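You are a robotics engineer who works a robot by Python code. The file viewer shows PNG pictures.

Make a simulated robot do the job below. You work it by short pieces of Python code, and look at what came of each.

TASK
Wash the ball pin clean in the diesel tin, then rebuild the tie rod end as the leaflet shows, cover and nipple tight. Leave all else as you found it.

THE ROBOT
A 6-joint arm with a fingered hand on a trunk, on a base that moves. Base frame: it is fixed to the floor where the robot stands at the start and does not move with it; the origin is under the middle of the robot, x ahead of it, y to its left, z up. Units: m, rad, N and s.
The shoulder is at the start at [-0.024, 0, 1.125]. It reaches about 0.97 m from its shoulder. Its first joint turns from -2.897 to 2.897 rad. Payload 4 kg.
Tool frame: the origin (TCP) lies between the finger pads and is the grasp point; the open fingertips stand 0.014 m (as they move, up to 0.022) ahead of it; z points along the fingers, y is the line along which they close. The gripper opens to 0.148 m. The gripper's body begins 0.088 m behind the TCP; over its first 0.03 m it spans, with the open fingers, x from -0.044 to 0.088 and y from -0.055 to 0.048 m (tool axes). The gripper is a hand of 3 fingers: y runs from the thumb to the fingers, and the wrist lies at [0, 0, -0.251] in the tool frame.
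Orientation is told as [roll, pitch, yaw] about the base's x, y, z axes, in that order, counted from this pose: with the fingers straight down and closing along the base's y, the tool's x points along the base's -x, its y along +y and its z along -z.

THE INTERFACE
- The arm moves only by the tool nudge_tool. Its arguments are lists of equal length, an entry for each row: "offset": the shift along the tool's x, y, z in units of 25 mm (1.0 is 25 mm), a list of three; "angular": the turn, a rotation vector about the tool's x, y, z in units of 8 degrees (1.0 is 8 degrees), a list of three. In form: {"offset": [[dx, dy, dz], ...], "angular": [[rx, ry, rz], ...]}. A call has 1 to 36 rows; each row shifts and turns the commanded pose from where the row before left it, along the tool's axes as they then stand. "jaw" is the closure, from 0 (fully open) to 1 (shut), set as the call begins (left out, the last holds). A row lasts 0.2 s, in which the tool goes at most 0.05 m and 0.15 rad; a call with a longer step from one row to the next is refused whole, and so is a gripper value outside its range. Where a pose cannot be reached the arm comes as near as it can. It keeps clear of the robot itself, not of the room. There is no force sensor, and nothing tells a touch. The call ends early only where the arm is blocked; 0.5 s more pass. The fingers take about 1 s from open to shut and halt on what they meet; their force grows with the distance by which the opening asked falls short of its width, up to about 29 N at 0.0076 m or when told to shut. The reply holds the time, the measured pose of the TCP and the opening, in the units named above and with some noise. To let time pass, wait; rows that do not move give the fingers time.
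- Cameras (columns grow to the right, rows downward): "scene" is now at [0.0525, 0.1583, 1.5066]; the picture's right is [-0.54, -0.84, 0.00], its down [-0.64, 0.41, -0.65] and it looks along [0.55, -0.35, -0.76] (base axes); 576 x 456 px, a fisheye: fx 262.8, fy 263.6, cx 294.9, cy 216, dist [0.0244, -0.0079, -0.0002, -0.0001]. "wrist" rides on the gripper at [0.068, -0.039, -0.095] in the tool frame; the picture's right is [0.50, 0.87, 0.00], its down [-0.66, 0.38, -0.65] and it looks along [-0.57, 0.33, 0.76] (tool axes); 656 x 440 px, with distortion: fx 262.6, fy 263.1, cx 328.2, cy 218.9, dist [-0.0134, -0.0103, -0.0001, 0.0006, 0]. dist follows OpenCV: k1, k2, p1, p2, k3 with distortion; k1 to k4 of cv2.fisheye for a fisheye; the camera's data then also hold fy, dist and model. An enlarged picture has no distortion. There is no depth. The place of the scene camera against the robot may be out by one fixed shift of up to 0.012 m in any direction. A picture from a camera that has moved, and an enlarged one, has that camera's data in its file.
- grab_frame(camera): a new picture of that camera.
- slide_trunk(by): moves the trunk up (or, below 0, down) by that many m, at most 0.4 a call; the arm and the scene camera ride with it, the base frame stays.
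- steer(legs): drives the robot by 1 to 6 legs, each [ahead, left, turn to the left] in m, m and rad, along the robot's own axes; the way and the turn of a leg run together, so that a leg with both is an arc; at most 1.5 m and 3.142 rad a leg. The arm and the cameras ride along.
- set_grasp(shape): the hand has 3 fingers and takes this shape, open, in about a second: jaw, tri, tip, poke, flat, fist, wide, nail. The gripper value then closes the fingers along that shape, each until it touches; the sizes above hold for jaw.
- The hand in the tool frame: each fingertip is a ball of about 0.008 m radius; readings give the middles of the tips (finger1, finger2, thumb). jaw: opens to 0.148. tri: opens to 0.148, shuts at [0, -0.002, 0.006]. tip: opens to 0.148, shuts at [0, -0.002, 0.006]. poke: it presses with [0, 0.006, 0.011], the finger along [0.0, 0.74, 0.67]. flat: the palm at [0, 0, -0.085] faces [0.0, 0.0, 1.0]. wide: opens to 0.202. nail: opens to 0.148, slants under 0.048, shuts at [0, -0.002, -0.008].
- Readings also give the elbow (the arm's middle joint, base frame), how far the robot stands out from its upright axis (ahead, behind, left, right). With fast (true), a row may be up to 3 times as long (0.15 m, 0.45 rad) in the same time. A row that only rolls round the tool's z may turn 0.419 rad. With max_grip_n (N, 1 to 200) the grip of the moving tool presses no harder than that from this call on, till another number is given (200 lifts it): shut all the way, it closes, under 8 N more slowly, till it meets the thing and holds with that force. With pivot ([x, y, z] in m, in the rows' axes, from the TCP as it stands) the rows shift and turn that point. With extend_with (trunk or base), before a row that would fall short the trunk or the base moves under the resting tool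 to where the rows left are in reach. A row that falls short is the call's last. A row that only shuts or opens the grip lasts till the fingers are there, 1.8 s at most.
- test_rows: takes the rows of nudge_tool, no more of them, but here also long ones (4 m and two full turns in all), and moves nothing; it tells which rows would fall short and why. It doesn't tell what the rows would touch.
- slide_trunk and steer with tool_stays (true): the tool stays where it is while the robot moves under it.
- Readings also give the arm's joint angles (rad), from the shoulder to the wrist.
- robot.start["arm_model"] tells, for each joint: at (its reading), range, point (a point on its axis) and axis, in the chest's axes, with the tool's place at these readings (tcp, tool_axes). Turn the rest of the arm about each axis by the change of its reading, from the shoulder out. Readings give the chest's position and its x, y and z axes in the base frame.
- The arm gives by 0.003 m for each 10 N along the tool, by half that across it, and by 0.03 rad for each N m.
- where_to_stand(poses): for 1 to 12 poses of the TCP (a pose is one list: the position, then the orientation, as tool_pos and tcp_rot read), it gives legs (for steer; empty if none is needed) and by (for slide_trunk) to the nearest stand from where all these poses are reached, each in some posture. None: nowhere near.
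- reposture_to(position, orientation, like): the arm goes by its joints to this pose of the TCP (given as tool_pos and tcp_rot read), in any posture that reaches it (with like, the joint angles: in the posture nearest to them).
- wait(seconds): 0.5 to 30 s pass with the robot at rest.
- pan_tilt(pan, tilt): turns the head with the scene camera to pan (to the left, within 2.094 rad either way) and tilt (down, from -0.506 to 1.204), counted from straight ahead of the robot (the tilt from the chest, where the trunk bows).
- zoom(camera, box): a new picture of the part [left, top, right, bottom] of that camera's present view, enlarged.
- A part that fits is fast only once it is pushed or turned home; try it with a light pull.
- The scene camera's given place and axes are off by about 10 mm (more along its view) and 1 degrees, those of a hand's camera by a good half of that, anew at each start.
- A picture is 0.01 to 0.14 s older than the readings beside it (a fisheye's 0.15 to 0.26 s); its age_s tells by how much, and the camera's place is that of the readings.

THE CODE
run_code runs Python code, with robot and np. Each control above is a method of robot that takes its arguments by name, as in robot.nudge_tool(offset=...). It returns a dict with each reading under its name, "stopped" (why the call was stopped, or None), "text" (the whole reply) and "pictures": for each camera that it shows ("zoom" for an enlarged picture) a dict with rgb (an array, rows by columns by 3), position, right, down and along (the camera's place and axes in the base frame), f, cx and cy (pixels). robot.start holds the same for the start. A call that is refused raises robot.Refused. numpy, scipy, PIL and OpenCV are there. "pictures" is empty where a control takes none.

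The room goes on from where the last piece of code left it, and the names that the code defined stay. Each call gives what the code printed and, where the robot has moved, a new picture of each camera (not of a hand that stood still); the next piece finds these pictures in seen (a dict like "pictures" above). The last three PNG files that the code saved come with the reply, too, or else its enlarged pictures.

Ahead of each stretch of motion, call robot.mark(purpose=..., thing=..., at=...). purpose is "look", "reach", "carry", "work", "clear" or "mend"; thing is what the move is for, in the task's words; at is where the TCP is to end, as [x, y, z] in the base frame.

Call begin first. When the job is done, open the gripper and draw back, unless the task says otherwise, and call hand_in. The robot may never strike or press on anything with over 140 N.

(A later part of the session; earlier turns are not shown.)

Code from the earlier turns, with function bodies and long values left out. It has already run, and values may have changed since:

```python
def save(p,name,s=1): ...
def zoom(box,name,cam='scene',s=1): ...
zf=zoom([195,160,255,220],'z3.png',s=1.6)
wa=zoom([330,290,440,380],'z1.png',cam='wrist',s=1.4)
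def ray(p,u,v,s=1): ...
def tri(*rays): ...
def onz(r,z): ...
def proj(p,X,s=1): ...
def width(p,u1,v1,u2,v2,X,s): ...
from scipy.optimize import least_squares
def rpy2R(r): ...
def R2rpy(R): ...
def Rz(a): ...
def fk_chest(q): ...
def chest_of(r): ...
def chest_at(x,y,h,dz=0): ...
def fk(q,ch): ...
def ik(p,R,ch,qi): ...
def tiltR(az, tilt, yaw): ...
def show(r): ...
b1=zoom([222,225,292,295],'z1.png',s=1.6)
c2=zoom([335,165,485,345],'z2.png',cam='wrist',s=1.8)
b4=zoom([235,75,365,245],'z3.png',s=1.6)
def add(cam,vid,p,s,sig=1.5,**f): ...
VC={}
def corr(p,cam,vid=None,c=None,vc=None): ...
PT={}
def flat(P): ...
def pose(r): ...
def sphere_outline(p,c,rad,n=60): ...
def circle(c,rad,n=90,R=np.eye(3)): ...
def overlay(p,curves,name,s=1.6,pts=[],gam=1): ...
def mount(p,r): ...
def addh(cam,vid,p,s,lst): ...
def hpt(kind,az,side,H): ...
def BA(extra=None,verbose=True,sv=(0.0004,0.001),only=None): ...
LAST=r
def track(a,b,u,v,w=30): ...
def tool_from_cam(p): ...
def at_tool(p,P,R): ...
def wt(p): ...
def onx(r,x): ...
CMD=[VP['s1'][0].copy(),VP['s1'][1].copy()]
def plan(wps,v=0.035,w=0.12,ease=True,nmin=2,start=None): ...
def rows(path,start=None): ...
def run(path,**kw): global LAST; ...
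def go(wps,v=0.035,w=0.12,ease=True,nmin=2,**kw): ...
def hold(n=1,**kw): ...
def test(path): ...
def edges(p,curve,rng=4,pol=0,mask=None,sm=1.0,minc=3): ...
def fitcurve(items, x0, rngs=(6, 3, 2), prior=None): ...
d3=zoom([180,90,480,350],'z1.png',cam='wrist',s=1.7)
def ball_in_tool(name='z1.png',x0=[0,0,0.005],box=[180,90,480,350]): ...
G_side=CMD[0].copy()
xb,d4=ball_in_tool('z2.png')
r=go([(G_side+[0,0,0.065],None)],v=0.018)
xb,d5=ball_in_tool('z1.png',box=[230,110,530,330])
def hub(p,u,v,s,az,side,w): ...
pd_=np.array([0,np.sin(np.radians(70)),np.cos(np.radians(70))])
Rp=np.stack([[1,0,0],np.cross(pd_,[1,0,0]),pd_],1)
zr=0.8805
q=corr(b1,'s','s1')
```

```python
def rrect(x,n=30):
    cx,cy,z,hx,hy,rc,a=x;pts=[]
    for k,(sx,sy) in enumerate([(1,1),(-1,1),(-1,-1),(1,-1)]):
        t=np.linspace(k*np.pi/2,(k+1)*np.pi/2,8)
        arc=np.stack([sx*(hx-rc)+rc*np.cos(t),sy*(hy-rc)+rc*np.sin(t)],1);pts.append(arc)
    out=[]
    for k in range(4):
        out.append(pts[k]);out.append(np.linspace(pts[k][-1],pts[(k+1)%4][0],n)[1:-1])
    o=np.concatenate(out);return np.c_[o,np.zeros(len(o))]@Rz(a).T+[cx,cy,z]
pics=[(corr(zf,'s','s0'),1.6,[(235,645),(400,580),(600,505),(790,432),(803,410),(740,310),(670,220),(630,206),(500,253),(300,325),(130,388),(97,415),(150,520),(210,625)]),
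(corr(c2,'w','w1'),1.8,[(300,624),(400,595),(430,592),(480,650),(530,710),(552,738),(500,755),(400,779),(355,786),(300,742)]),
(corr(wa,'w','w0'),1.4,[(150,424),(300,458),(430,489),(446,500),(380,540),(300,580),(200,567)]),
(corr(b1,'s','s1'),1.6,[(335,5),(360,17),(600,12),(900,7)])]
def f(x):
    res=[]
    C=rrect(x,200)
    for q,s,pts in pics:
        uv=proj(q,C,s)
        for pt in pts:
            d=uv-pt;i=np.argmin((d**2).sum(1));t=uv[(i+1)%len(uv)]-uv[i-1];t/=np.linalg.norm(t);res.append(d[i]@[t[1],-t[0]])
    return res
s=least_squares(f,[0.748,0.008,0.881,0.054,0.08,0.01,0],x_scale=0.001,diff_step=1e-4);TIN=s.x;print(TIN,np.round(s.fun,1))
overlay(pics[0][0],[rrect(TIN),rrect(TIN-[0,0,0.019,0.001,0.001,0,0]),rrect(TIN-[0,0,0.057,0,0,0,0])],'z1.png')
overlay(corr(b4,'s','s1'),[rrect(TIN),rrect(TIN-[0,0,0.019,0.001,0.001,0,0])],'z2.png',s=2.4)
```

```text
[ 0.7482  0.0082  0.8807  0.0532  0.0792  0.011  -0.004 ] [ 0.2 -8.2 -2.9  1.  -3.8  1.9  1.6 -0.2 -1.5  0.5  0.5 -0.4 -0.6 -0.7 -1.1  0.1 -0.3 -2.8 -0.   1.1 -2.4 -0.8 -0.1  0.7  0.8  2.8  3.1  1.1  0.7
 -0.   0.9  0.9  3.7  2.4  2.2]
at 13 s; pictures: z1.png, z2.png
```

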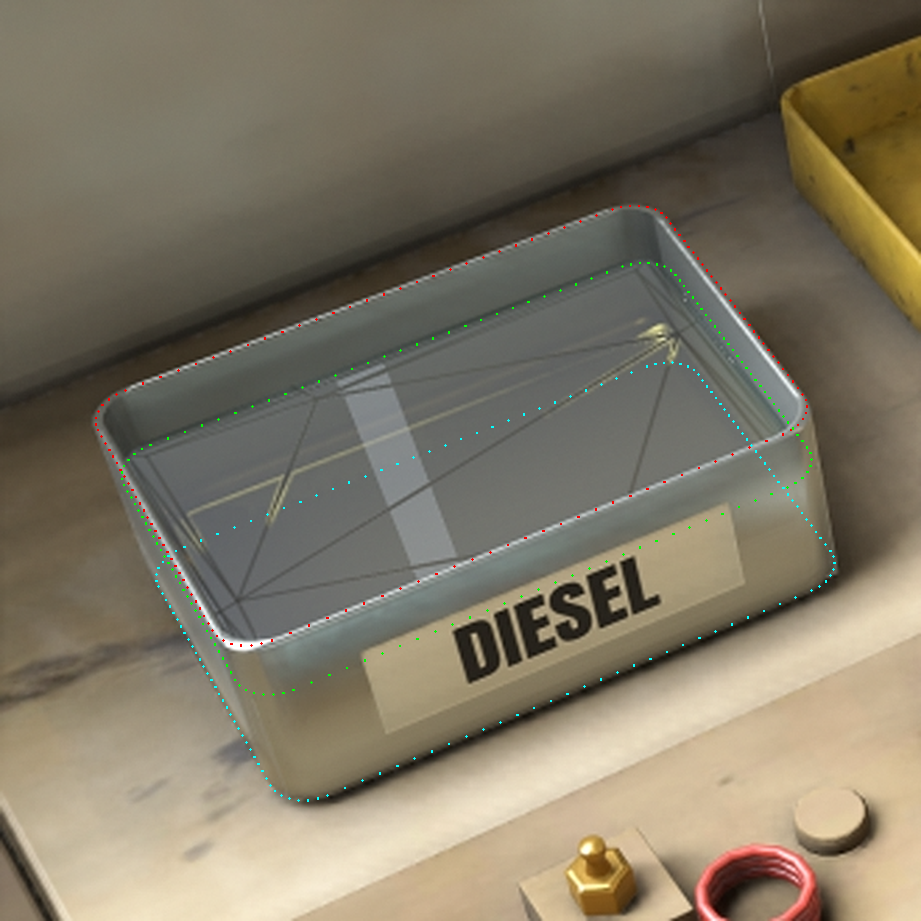

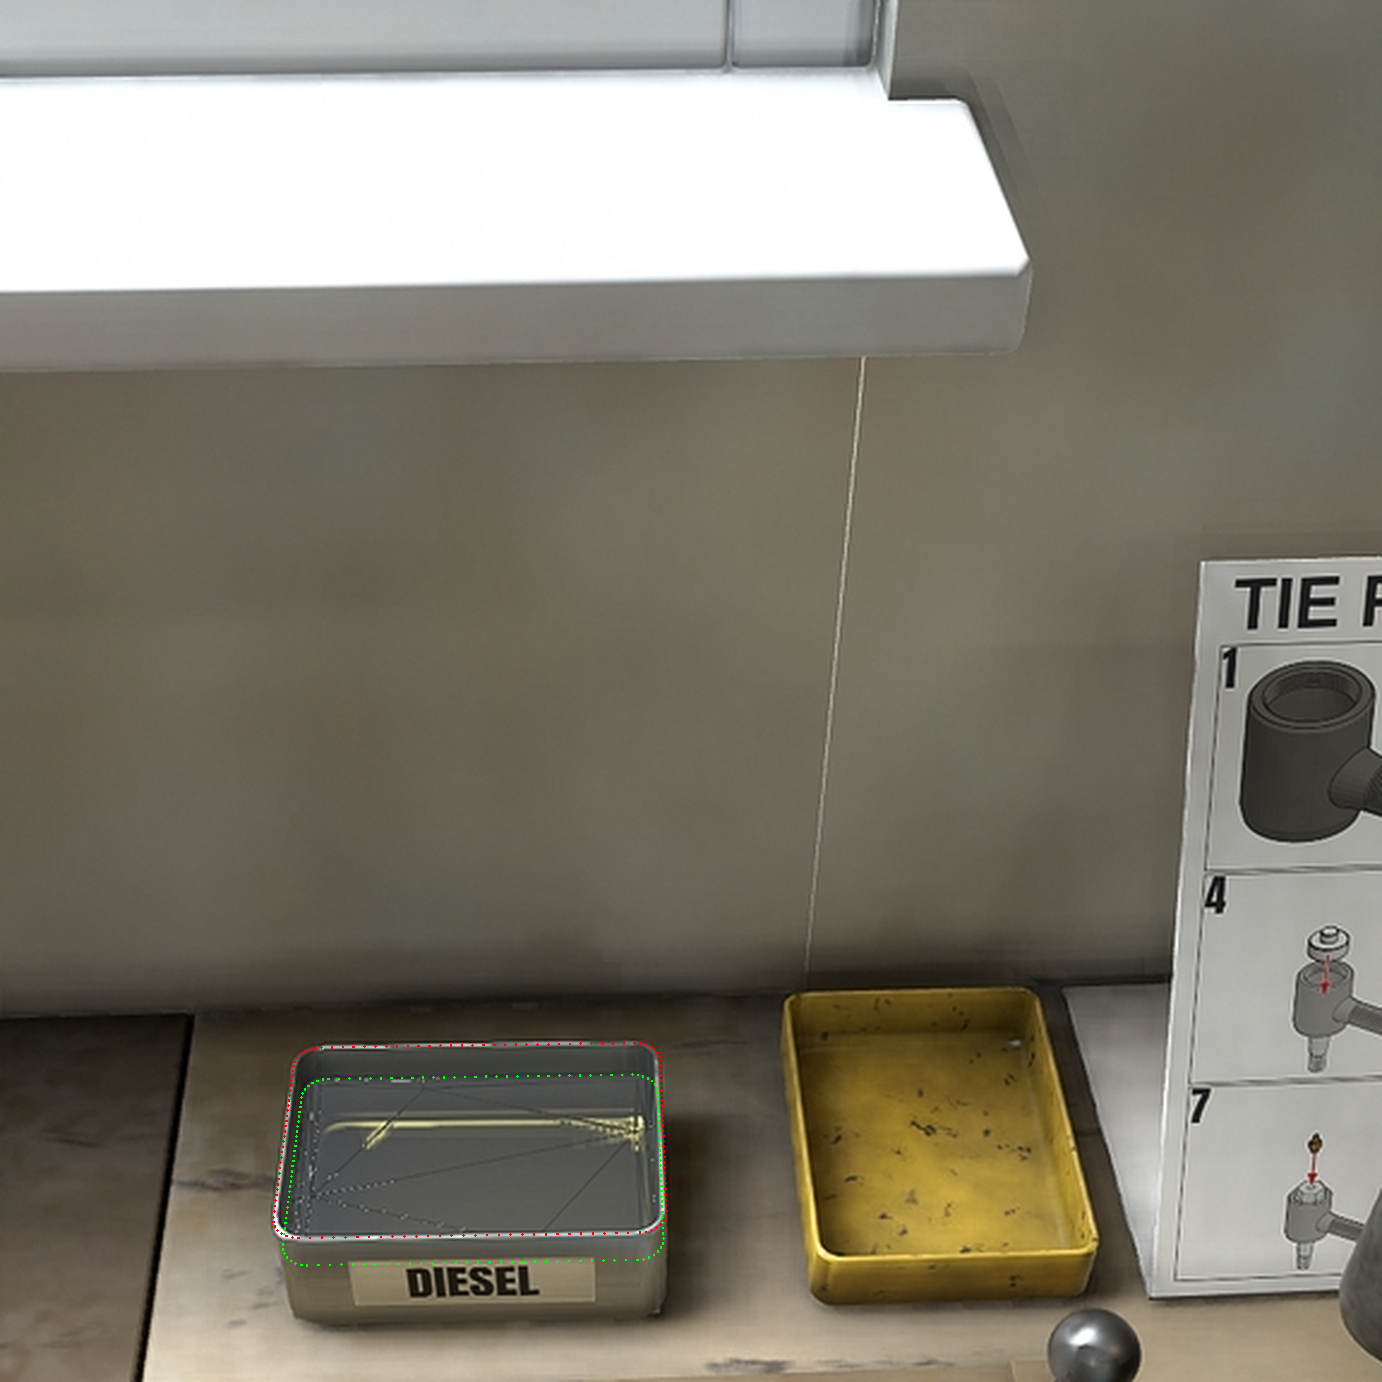

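```python
def finger_spheres(chain,az):
    a=np.radians(az);er=np.array([np.cos(a),np.sin(a),0]);et=np.array([-np.sin(a),np.cos(a),0]);out=[]
    for i in range(len(chain)-1):
        for t in np.linspace(0,1,7):
            r,z=np.array(chain[i])*(1-t)+np.array(chain[i+1])*t
            for w in (-1,1): out.append(np.r_[er*r+[0,0,z]+et*w*(0.002 if (i>0 or t>0.5) else 0),0.009])
    return out
SPH=np.array(finger_spheres([(0.022,0.0053),(0.040,-0.0104),(0.052,-0.042),(0.036,-0.09)],30)+finger_spheres([(0.0238,0.0056),(0.040,-0.0104),(0.052,-0.042),(0.036,-0.09)],150)+finger_spheres([(0.019,0.005),(0.031,-0.015),(0.0525,-0.0415),(0.036,-0.09)],270))
XB=np.array([0.0002,0.002,0.002])
PINS=np.array([np.r_[XB+pd_*l,rr] for l,rr in ((0,0.0168),(0.026,0.011),(0.04,0.01),(0.055,0.009),(0.073,0.007))])
ALL=np.r_[SPH,PINS]
def tin_clear(P,R,S=ALL):
    X=S[:,:3]@R.T+P;d=np.abs(X[:,:2]-TIN[:2])-[0.052-0.01,0.078-0.01]
    sd=np.linalg.norm(np.maximum(d,0),axis=1)+np.minimum(d.max(1),0)-0.01  # <0 inside
    above=np.maximum(X[:,2]-0.881,0)
    wall=np.where((sd<0)|(above>0),np.hypot(np.where(sd<0,sd,np.maximum(sd-0.002,0)),above),-sd)
    return np.minimum(wall,X[:,2]-0.827)-S[:,3]
from scipy.optimize import minimize
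def solve(amp,margin,x0):
    def con(x):
        R=rpy2R(x[3:6]);P=x[:3]/10
        c=np.concatenate([tin_clear(P+[0,s*amp,0],R) for s in(-1,1)])-margin
        wr=P-0.251*R[:,2]
        return np.r_[c*100,(0.735-wr[0])*10]
    s=minimize(lambda x:(x[2]/10+(rpy2R(x[3:6])@XB)[2])*100+0.02*np.sum(x[3:]**2),x0,constraints={'type':'ineq','fun':con},method='SLSQP',options={'maxiter':200})
    return s.x,con(s.x).min()
for amp in (0,0.01,0.02):
  for yaw in (0,0.4,-0.4,0.8):
    x,c=solve(amp,0.003,np.array([7.48,0.0,8.7,0.1,-0.1,yaw]))
    R=rpy2R(x[3:]);P=x[:3]/10
    print(amp,P,x[3:].round(2),'ball z',(P+R@XB)[2].round(4),'end',(P+R@PINS[-1,:3]).round(3),round(c,3))
```

```text
0 [0.7418 0.0005 0.8483] [ 0.21  0.04 -0.31] ball z 0.8468 end [0.764 0.072 0.837] 0.0
0 [0.7646 0.0016 0.8483] [ 0.21 -0.23  0.41] ball z 0.8468 end [0.737 0.071 0.837] -0.0
0 [0.7451 0.0032 0.8483] [ 0.21 -0.04 -0.32] ball z 0.8468 end [0.768 0.074 0.837] -0.0
0 [0.7646 0.0013 0.8483] [ 0.21 -0.23  0.41] ball z 0.8468 end [0.737 0.071 0.837] -0.0
0.01 [0.75   0.0026 0.8483] [ 0.21 -0.16 -0.53] ball z 0.8468 end [0.789 0.066 0.837] -0.0
0.01 [0.7636 0.0063 0.8493] [ 0.19 -0.27  0.6 ] ball z 0.8478 end [0.724 0.07  0.837] -0.361
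0.01 [0.7502 0.0026 0.8483] [ 0.21 -0.16 -0.53] ball z 0.8468 end [0.789 0.066 0.837] -0.0
0.01 [0.7625 0.0043 0.8537] [ 0.14 -0.23  0.59] ball z 0.852 end [0.724 0.067 0.837] -0.131
0.02 [0.7426 0.0007 0.8562] [ 0.11 -0.04 -0.7 ] ball z 0.8544 end [0.79  0.056 0.837] -0.0
0.02 [0.7587 0.0017 0.8577] [ 0.08 -0.22  0.78] ball z 0.8559 end [0.711 0.056 0.837] 0.0
0.02 [0.7425 0.0008 0.8562] [ 0.11 -0.03 -0.71] ball z 0.8544 end [0.79  0.056 0.837] -0.0
0.02 [0.7609 0.0133 0.8627] [  3.1  -15.05   4.26] ball z 0.861 end [0.706 0.06  0.839] -0.348
at 13 s; pictures: none, as the robot has not moved
```

```python
RD=rpy2R([0.2,-0.16,-0.53])
path=plan([([0.67,-0.10,0.975],[-0.5,-0.12,-0.25]),([0.735,-0.015,0.95],[0.05,-0.16,-0.5]),([0.749,0.001,0.912],RD)],v=0.03,w=0.12)
for p,R in path: print(p,'end',(p+R@PINS[-1,:3]).round(3),'wrist',(p-0.251*R[:,2]).round(3),round(tin_clear(p,R).min(),3))
test(path)
```

```text
[ 0.6173 -0.2156  0.9704] end [ 0.618 -0.214  0.895] wrist [0.619 0.017 1.064] 0.061
[ 0.6221 -0.201   0.9719] end [ 0.625 -0.193  0.897] wrist [0.626 0.023 1.084] 0.063
[ 0.6291 -0.1822  0.9733] end [ 0.634 -0.167  0.899] wrist [0.636 0.029 1.109] 0.065
[ 0.637  -0.1638  0.9742] end [ 0.645 -0.141  0.903] wrist [0.645 0.032 1.132] 0.069
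[ 0.6456 -0.1455  0.9747] end [ 0.656 -0.116  0.906] wrist [0.654 0.032 1.152] 0.061
[ 0.6548 -0.1275  0.9749] end [ 0.669 -0.091  0.91 ] wrist [0.662 0.03  1.17 ] 0.04
[ 0.6645 -0.1097  0.975 ] end [ 0.681 -0.067  0.915] wrist [0.67  0.026 1.186] 0.03
[ 0.6749 -0.0919  0.9748] end [ 0.695 -0.044  0.92 ] wrist [0.676 0.021 1.199] 0.032
[ 0.6875 -0.0736  0.9727] end [ 0.712 -0.021  0.924] wrist [0.681 0.017 1.207] 0.039
[ 0.7015 -0.0553  0.9687] end [0.73  0.001 0.927] wrist [0.687 0.012 1.21 ] 0.05
[ 0.7157 -0.0379  0.9627] end [0.748 0.021 0.928] wrist [0.691 0.007 1.209] 0.061
[ 0.7287 -0.0225  0.9551] end [0.764 0.038 0.928] wrist [ 0.694 -0.001  1.203] 0.052
[ 0.7394 -0.0099  0.943 ] end [0.777 0.052 0.923] wrist [ 0.693 -0.011  1.19 ] 0.041
[ 0.7463 -0.0019  0.9216] end [0.785 0.061 0.907] wrist [ 0.691 -0.019  1.166] 0.023
[0.749 0.001 0.912] end [0.788 0.064 0.9  ] wrist [ 0.69  -0.022  1.155] 0.015
every row is in reach
fingertips at the last pose, as now bent (base frame): [[0.74, 0.021, 0.906], [0.773, 0.002, 0.913], [0.742, -0.015, 0.903]]
at 13 s; pictures: scene, wrist
```

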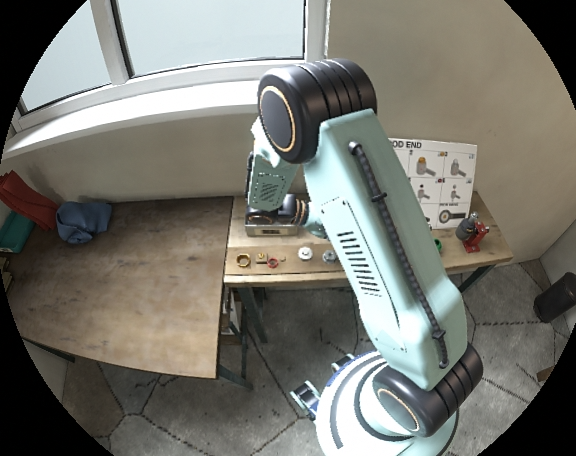

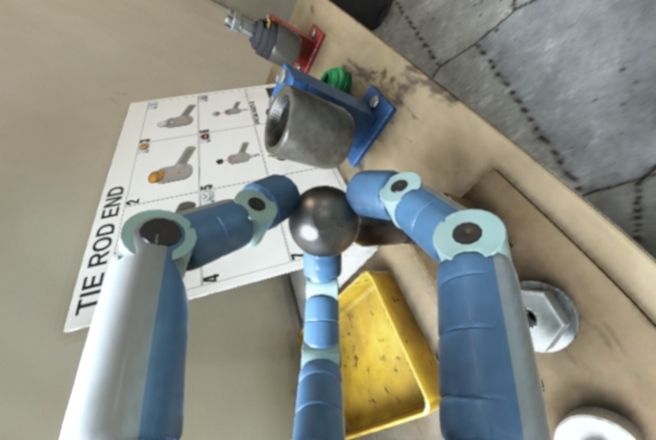

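```python
r=run(path);print(r['fingertips'])
xb,d6=ball_in_tool('z1.png',box=[230,110,530,330])
e1=zoom([225,160,325,260],'z2.png',s=1.7)
```

```text
t 16.8 stopped None cmd [0.749 0.001 0.912] [ 0.2  -0.16 -0.53] err mm [-0.1 -1.4 -1.2] mrad [-2. -1. -0.] gap 0.0297 q [0.14, 0.539, 0.0, 1.777, 0.017, 0.438, -0.661]
[[0.019, 0.0109, 0.0053], [-0.0202, 0.0114, 0.0049], [-0.0001, -0.019, 0.0052]]
ball in tool [-0.0029  0.0003  0.0093  0.0168] [20] 0.6180031710345473
at 17 s; pictures: scene, wrist, z1.png, z2.png
```

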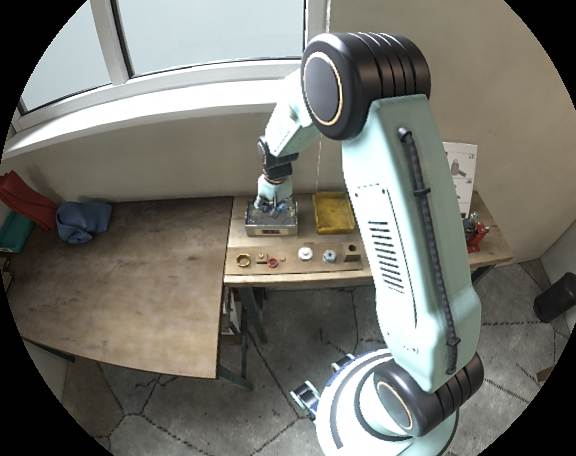

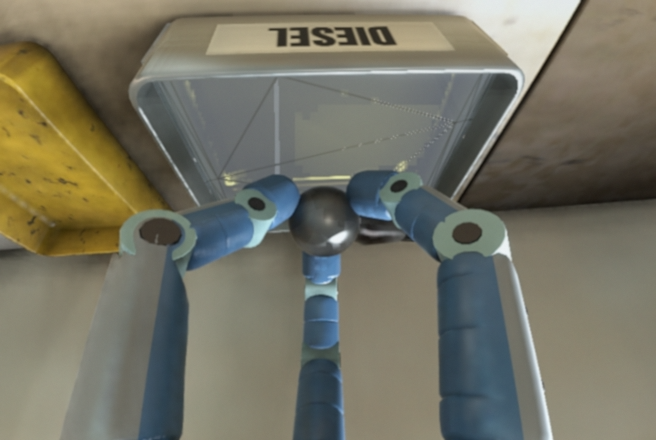

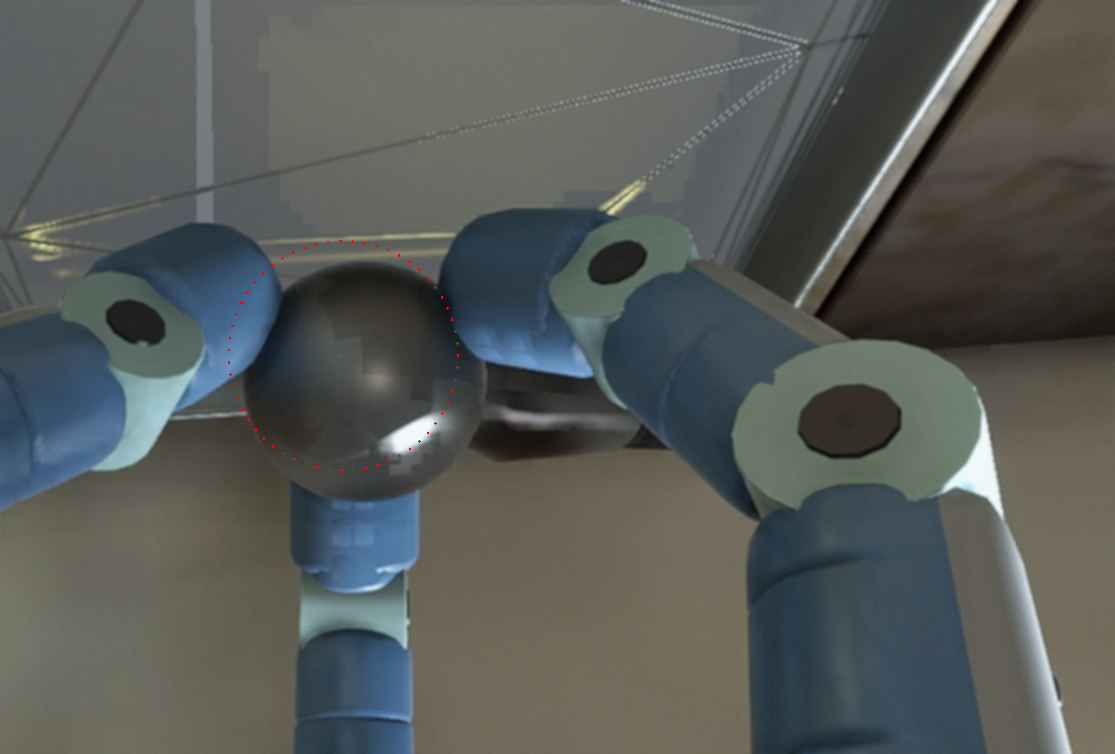

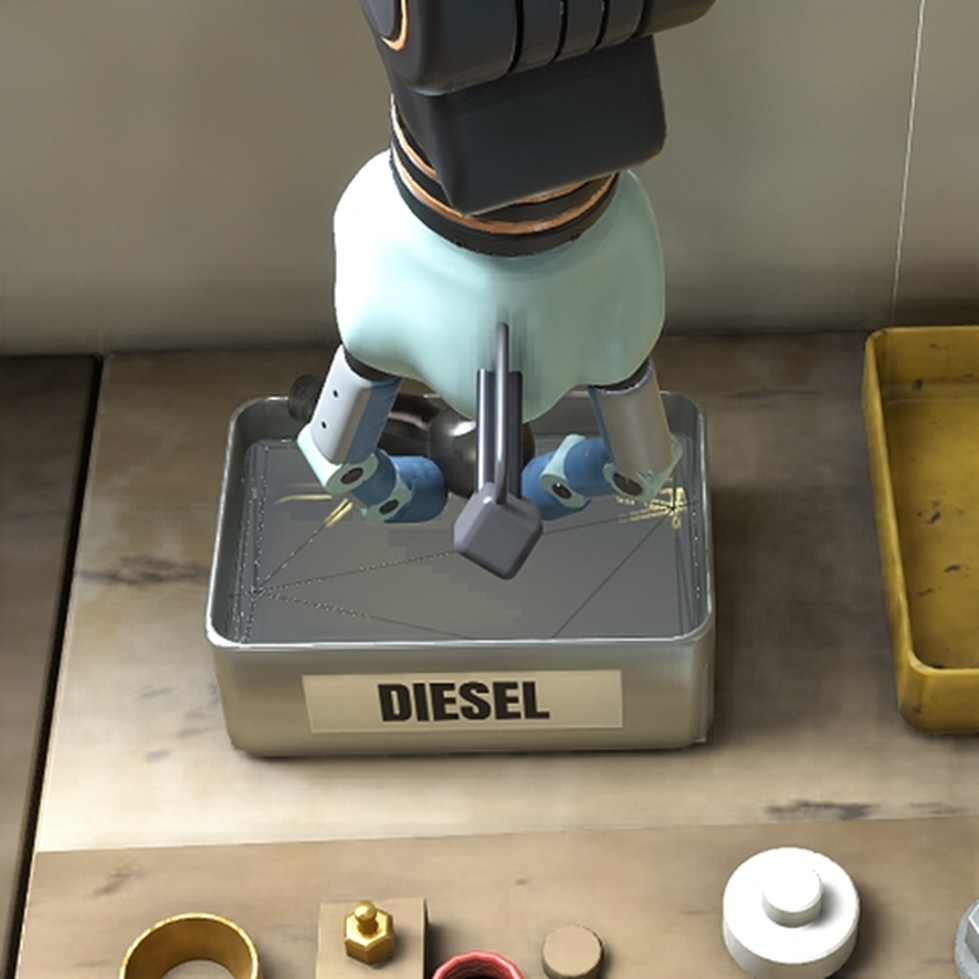

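```python
d7=robot.zoom(camera='wrist',box=[100,0,560,300])['pictures']['zoom']
q=corr(d7,'w');overlay(q,[rrect(TIN)],'z1.png',s=1.8,pts=[PT[k] for k in('lab_tl','lab_tr','lab_bl','lab_br')])
e2=robot.zoom(camera='scene',box=[243,180,303,240])['pictures']['zoom']
P,R=pose(LAST);q=corr(e2,'s')
overlay(q,[rrect(TIN),sphere_outline(q,P+R@XB,0.0168),circle(P+R@(XB+pd_*0.075),0.007,30,R@Rp),circle(P+R@(XB+pd_*0.055),0.009,30,R@Rp)],'z2.png',s=1.8,gam=0.7)
DIRTY=(d6,e2)
```

```text
at 17 s; pictures: z1.png, z2.png
```

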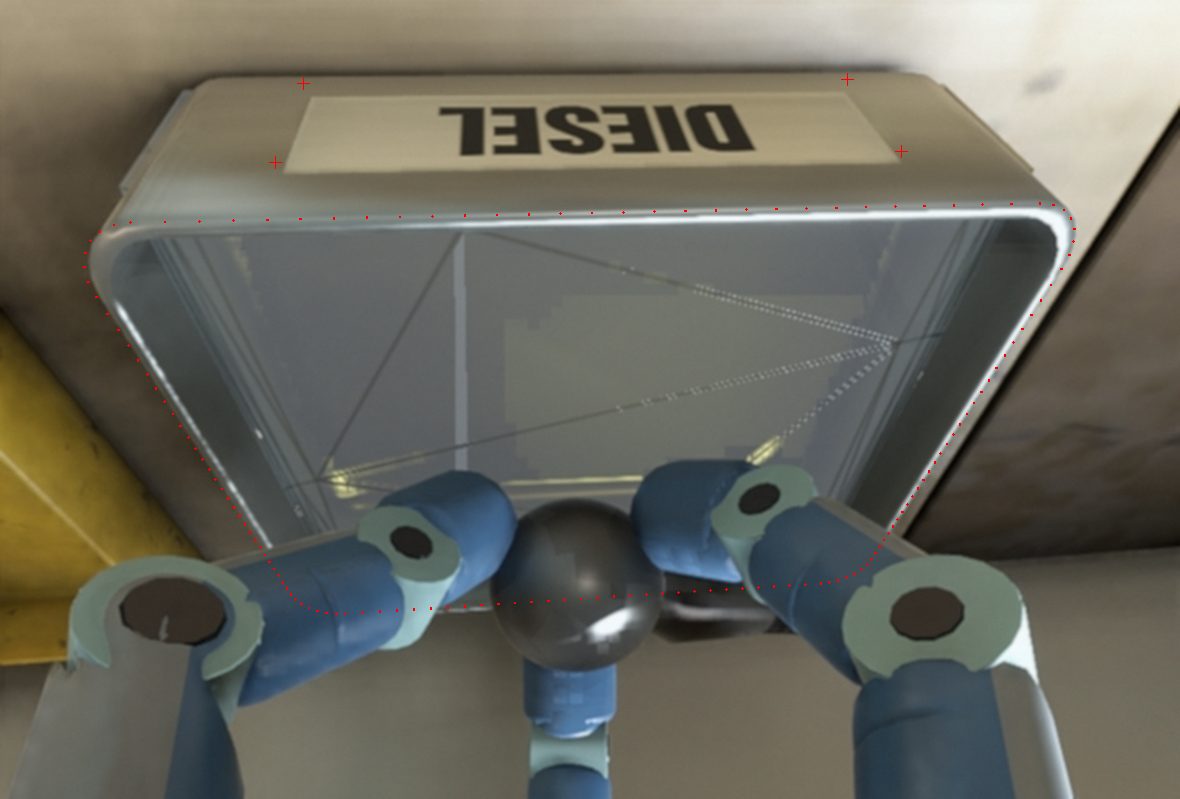

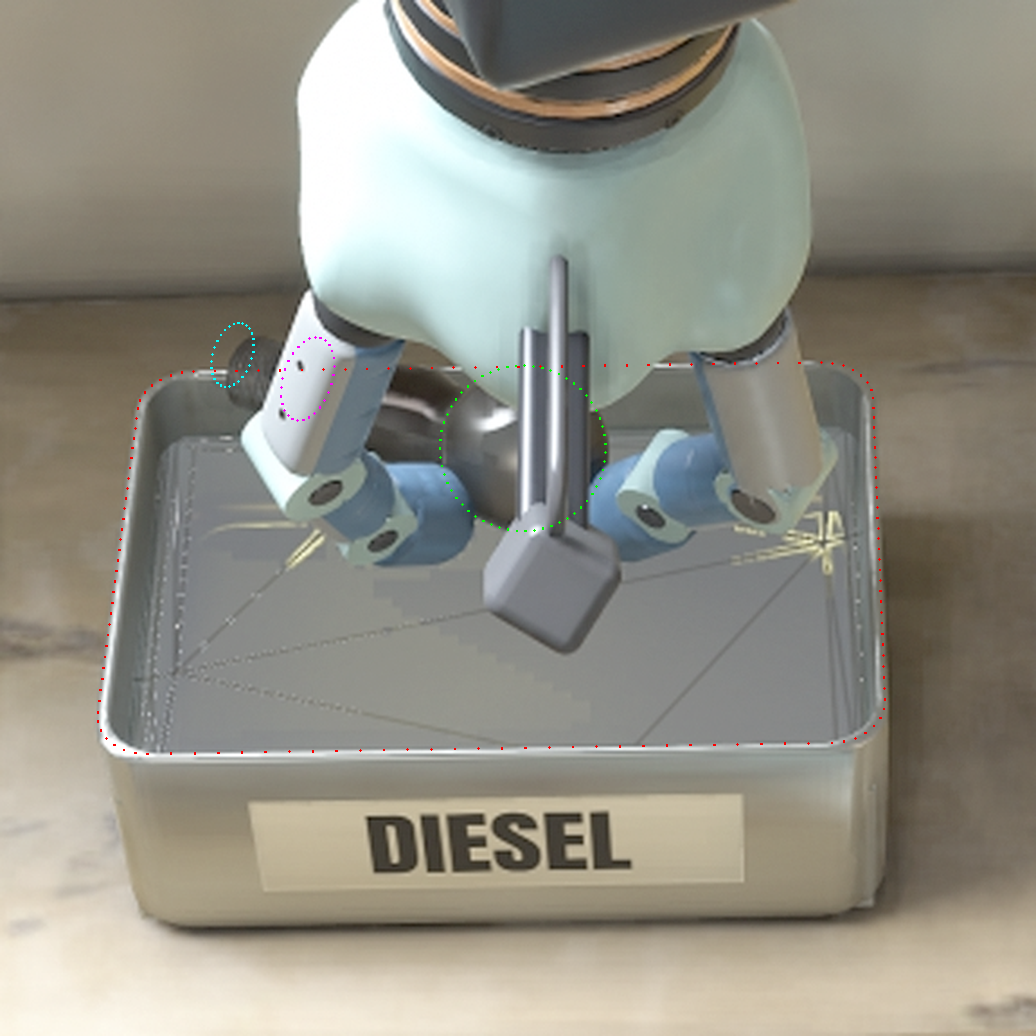

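```python
add('w','w3',d7,1.8,sig=2,lab_tl=(900,162),lab_tr=(284,172),lab_br=(312,97),lab_bl=(847,93),ballh1=(578,583),hubA=(759,498),hubB=(411,542),hubC=(927,613))
add('s','s3',e2,1.8,sig=2,lab_tl=(248,802),lab_tr=(744,794),lab_br=(744,881),lab_bl=(262,892),ballh1=(523,447),hubA=(382,540),hubB=(649,514),hubC=(325,490))
add('s','s3',e1,1.7,sig=1.5,seat_boss=(792,882),nip_top=(365,912),nb_bl=(320,902),nb_br=(424,899),board_bl=(35,853))
BA(flat,sv=(0.001,0.0015),only=['ball','lab_tl','lab_tr','ballh1','board_fl']);print(VC['w3'],VC['s3'])
print('ball by readings',P+R@XB,'by cmd',CMD[0]+CMD[1]@XB)
pics=[(corr(zf,'s','s0'),1.6,pics[0][2]),(corr(c2,'w','w1'),1.8,pics[1][2]),(corr(wa,'w','w0'),1.4,pics[2][2]),(corr(d7,'w','w3'),1.8,[(400,222),(700,217),(1000,212),(1058,220),(1062,255),(1000,357),(920,478),(125,315),(200,435),(250,518),(465,609)]),(corr(e2,'s','s3'),1.8,[(300,752),(600,747),(820,745),(880,700),(873,420),(835,365),(660,368),(190,374),(137,420),(105,700)])]
s=least_squares(f,TIN,x_scale=0.001,diff_step=1e-4,loss='soft_l1');TIN=s.x;print(TIN,np.round(s.fun,1))
```

```text
outlier w0 lab_bl [-3.7712  3.0386]
  hand w1 tip 270 [25.3489 14.7496]
  hand s1 tip 30 [-4.4864 -6.5822]
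rms 0.5653785172891251
{'s': array([-0.0062,  0.01  ,  0.0212,  0.0016,  0.0054, -0.0012]), 'w': array([ 0.0039, -0.0064, -0.0002, -0.0139, -0.0001,  0.0012])} 
 {'s': array([0.0028, 0.0022, 0.0017, 0.0029, 0.0035, 0.002 ]), 'w': array([0.0004, 0.0006, 0.001 , 0.002 , 0.0022, 0.0021])} {'hd': array([ 0.0788,  0.0092, -0.0169]), 'hm': array([ 0.0669,  0.0101, -0.0491])}
board_fl [0.5599 0.1407 0.8283] [1.2 1.1 1.1]
lab_tl [0.6936 0.0585 0.8675] [1.2 0.9 1.2]
lab_tr [ 0.6932 -0.0411  0.8677] [1.1 0.8 1.2]
ball [ 0.6159 -0.2245  0.9031] [0.7 0.6 1. ]
ballh1 [0.7518 0.002  0.9085] [2.5 0.9 2.2]
[-0.0002 -0.0002 -0.0006  0.0006  0.     -0.0003] [-0.0001  0.0001  0.0002  0.0003  0.0002  0.0008]
ball by readings [0.7501 0.0016 0.9092] by cmd [0.7502 0.003  0.9104]
[ 0.7492  0.0088  0.8801  0.0536  0.0788  0.0114 -0.0069] [ 0.5 -9.6 -4.7 -0.4 -1.5  5.3  4.6  1.7 -1.   0.6  0.3  1.3  0.8  0.4 -0.9  0.5 -0.4 -3.8 -0.6  1.3 -1.5  0.2  0.4  0.5 -0.6  1.8  2.3  2.1  1.8
  0.8  0.9  1.7  1.   0.3  0.2 -2.4 -1.4 -2.3 -1.  -0.9  0.8  1.4 -0.8 -1.2  0.2 -0.9  2.7 -0.2 -3.3 -2.6  1.6 -3.7]
at 17 s; pictures: none, as the robot has not moved
```

```python
a=np.radians(66.5);pd_=np.array([0,np.sin(a),np.cos(a)])
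PINS=np.array([np.r_[XB+pd_*l,rr] for l,rr in ((0,0.0168),(0.026,0.011),(0.04,0.01),(0.055,0.009),(0.071,0.0075))])
ALL=np.r_[SPH,PINS]
def tin_clear(P,R,S=None):
    S=ALL if S is None else S
    X=S[:,:3]@R.T+P;d=np.abs(X[:,:2]-TIN[:2])-[0.0522-0.01,0.0775-0.01]
    sd=np.linalg.norm(np.maximum(d,0),axis=1)+np.minimum(d.max(1),0)-0.01
    above=np.maximum(X[:,2]-0.8805,0)
    wall=np.where((sd<0)|(above>0),np.hypot(np.where(sd<0,sd,np.maximum(sd-0.002,0)),above),-sd)
    return np.minimum(wall,X[:,2]-0.8265)-S[:,3]
for zb in (0.847,0.850,0.855):
  for amp in (0.008,0.012,0.018):
    def con(x):
        R=rpy2R(x[2:5]);P=np.r_[x[:2]/10,0];P[2]=zb-(R@XB)[2]
        return np.r_[np.concatenate([tin_clear(P+[0,s*amp,0],R) for s in(-1,1)])[np.r_[0:len(SPH),len(SPH)+1:len(ALL),len(ALL):len(ALL)+len(SPH),len(ALL)+len(SPH)+1:2*len(ALL)]]*100-x[5],(0.725-(P-0.251*R[:,2])[0])*10]
    s=minimize(lambda x:-x[5]+0.01*np.sum(x[2:5]**2),[7.49,0,0.2,-0.16,-0.53,0],constraints={'type':'ineq','fun':con},method='SLSQP',options={'maxiter':200})
    print(zb,amp,s.x[:2]/10,s.x[2:5].round(3),'clear mm',round(s.x[5]*10,1))
```

```text
0.847 0.008 [0.7545 0.0041] [ 0.269 -0.277 -0.477] clear mm 3.4
0.847 0.012 [0.748  0.0053] [ 0.267 -0.078 -0.622] clear mm 2.9
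0.847 0.018 [0.7469 0.005 ] [ 0.223 -0.07  -0.683] clear mm -0.2
0.85 0.008 [0.7486 0.0048] [ 0.258 -0.129 -0.563] clear mm 5.3
0.85 0.012 [0.748 0.005] [ 0.231 -0.088 -0.614] clear mm 3.4
0.85 0.018 [0.7467 0.0049] [ 0.19  -0.048 -0.688] clear mm 0.5
0.855 0.008 [0.7479 0.0039] [ 0.206 -0.126 -0.552] clear mm 6.7
0.855 0.012 [0.7465 0.0039] [ 0.185 -0.045 -0.623] clear mm 5.2
0.855 0.018 [0.745  0.0032] [ 0.157 -0.033 -0.691] clear mm 3.2
at 17 s; pictures: none, as the robot has not moved
```

```python
RD=rpy2R([0.245,-0.10,-0.60]);PD=np.array([0.7483,0.0052,0.849-(RD@XB)[2]+0.0008])
robot.mark(purpose='work',thing='ball pin in the diesel tin',at=PD.tolist())
path=plan([([0.7483,0.005,0.885],RD),(PD,RD)],v=0.014)
print([round(tin_clear(p,R).min(),4) for p,R in path])
r=run(path);print(r['fingertips'])
d8=zoom([100,0,560,330],'z1.png',cam='wrist',s=1.7)
e3=zoom([240,185,304,249],'z2.png',s=1.7)
```

```text
[np.float64(0.0107), np.float64(0.006), np.float64(0.0041), np.float64(0.0037), np.float64(0.0037), np.float64(0.0037), np.float64(0.0037)]
t 18.7 stopped None cmd [0.7483 0.0052 0.8513] [ 0.245 -0.1   -0.6  ] err mm [-1.2 -0.1 -0.2] mrad [-0.  0. -2.] gap 0.0298 q [0.157, 0.66, 0.0, 1.775, 0.232, 0.323, -0.799]
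[[0.019, 0.0109, 0.0053], [-0.0202, 0.0114, 0.0049], [-0.0001, -0.019, 0.0052]]
at 19 s; pictures: scene, wrist, z1.png, z2.png
```

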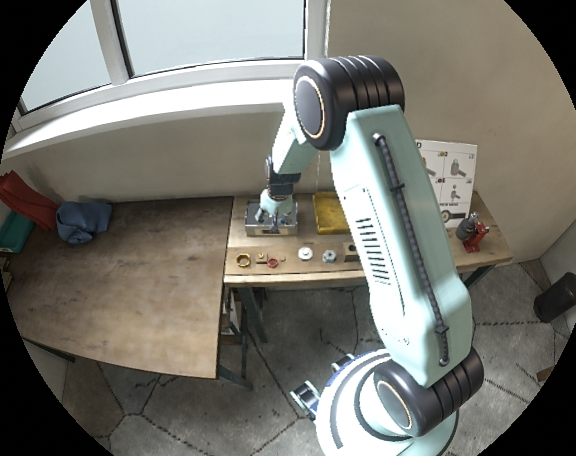

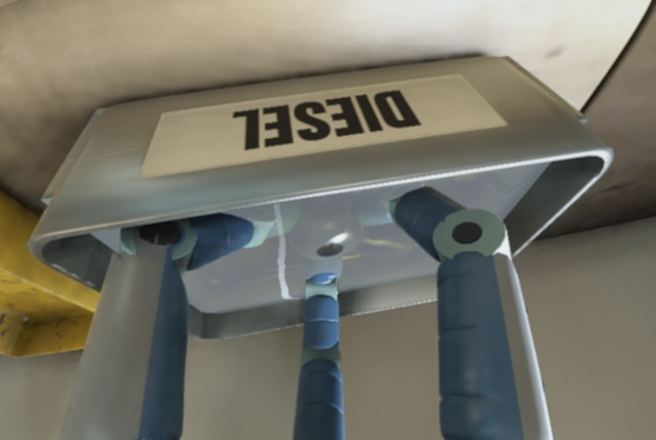

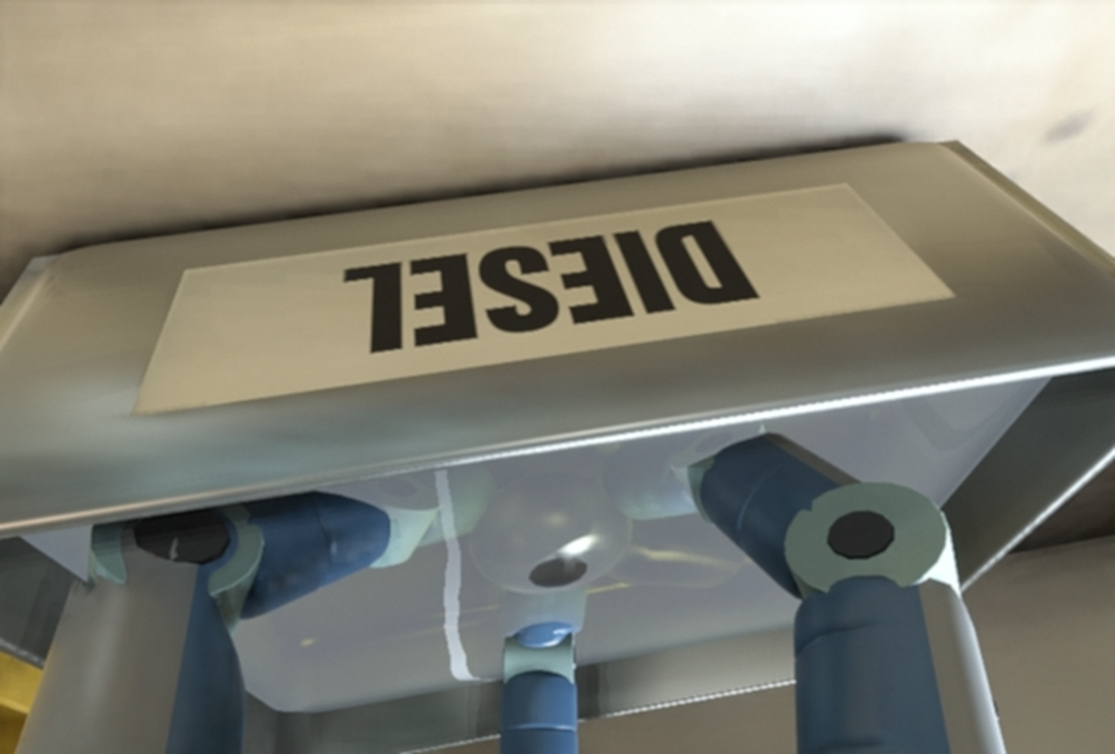

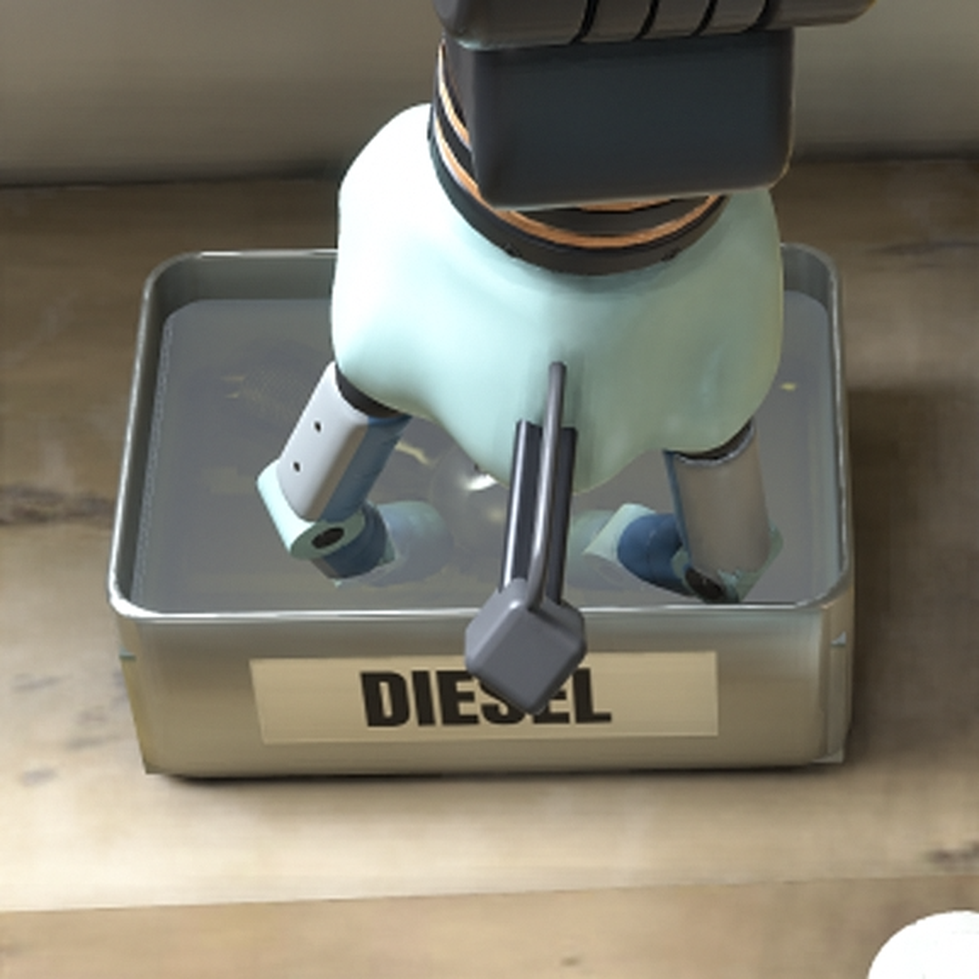

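```python
PD2=PD+[0.0005,0,-0.0015]
def swish(n,A=0.011):
    return [(PD2+[0,A*s,0],RD) for s in [1,0,-1,0]*n]
r=run([(PD2,RD)]+swish(8));print(r['fingertips'])
d9=zoom([100,0,560,330],'z1.png',cam='wrist',s=1.7)
e4=zoom([240,185,304,249],'z2.png',s=1.7)
```

```text
t 25.7 stopped None cmd [0.7488 0.0052 0.8498] [ 0.245 -0.1   -0.6  ] err mm [ 1.7  0.7 -1.1] mrad [-0.  0. -2.] gap 0.0298 q [0.157, 0.668, 0.0, 1.763, 0.229, 0.325, -0.798]
[[0.019, 0.0109, 0.0053], [-0.0202, 0.0114, 0.0049], [-0.0001, -0.019, 0.0052]]
at 26 s; pictures: scene, wrist, z1.png, z2.png
```

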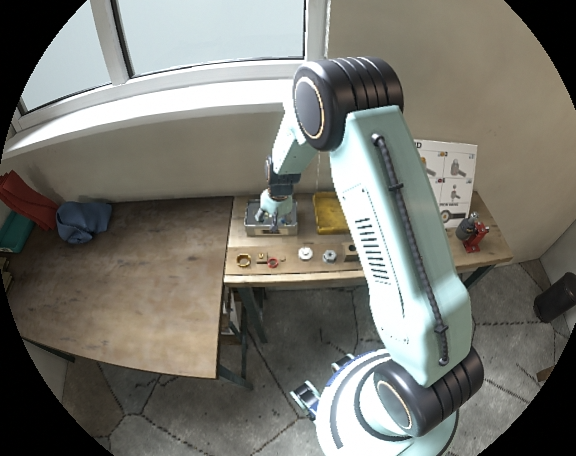

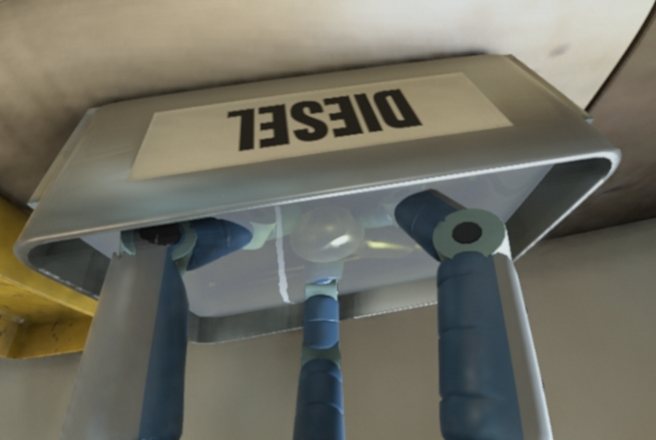

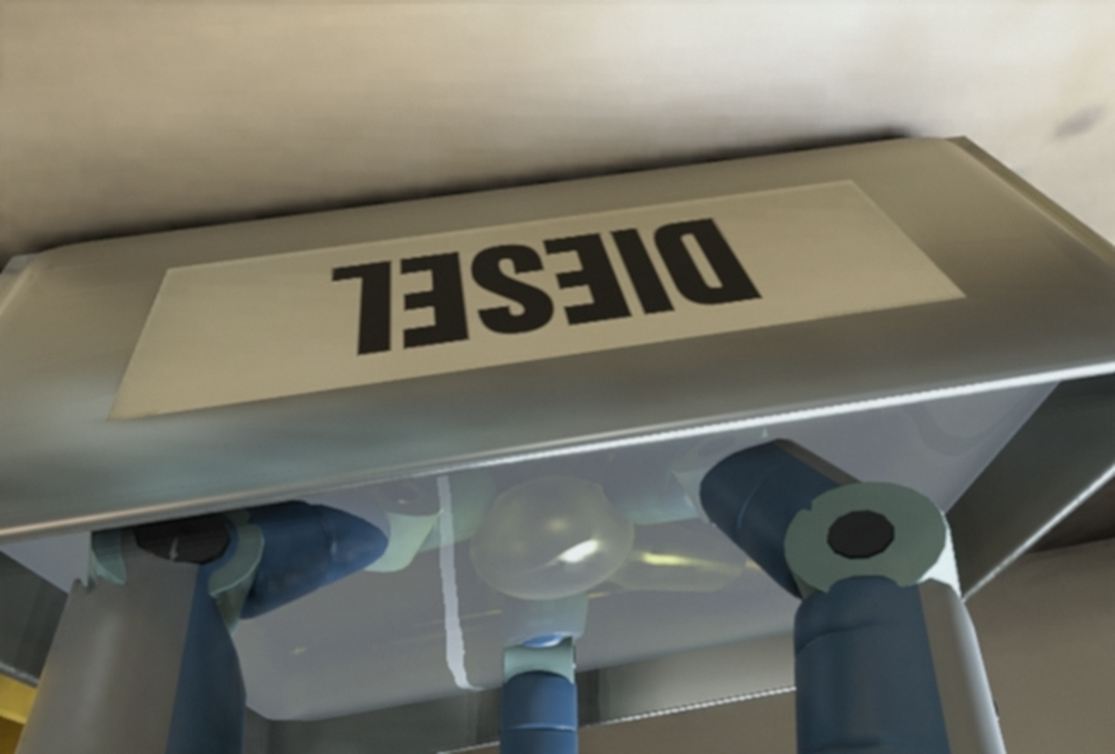

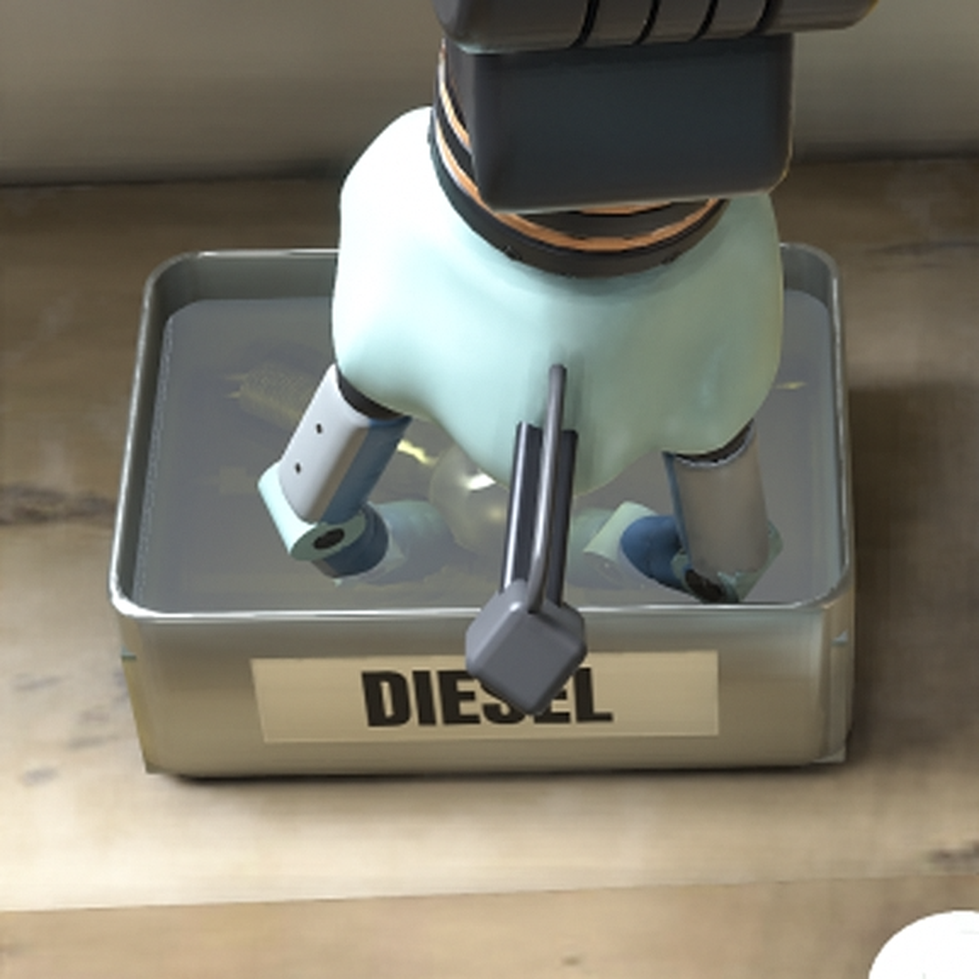

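```python
def patch(p,u,v,s,r=6):
    u=int(u/s);v=int(v/s);return p['rgb'][v-r:v+r+1,u-r:u+r+1].reshape(-1,3).mean(0)
def bright(d,e):
    print('wrist ball',patch(d,520,555,1.7).round(0),patch(d,555,510,1.7).round(0),'shank',patch(d,690,577,1.7,4).round(0),'liquid',patch(d,400,630,1.7).round(0),'| scene thread',patch(e,275,395,1.7).round(0),'ball',patch(e,470,520,1.7).round(0),'liquid',patch(e,210,450,1.7).round(0))
bright(d8,e3);bright(d9,e4)
r=run(swish(6))
d10=zoom([100,0,560,330],'z1.png',cam='wrist',s=1.7)
e5=zoom([240,185,304,249],'z2.png',s=1.7)
bright(d10,e5)
```

```text
wrist ball [120. 126. 129.] [123. 129. 128.] shank [121. 127. 130.] liquid [117. 122. 126.] | scene thread [103. 106. 107.] ball [113. 117. 116.] liquid [102. 106. 109.]
wrist ball [118. 123. 119.] [111. 116. 114.] shank [117. 122. 119.] liquid [106. 110. 114.] | scene thread [112. 115. 107.] ball [127. 132. 122.] liquid [102. 106. 108.]
t 30.9 stopped None cmd [0.7488 0.0052 0.8498] [ 0.245 -0.1   -0.6  ] err mm [1.7 0.  1.6] mrad [-0.  0. -2.] gap 0.0298 q [0.161, 0.665, 0.0, 1.763, 0.23, 0.328, -0.801]
wrist ball [116. 121. 120.] [120. 125. 118.] shank [116. 122. 119.] liquid [105. 110. 113.] | scene thread [114. 116. 107.] ball [125. 130. 121.] liquid [102. 105. 108.]
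at 31 s; pictures: scene, wrist, z1.png, z2.png
```

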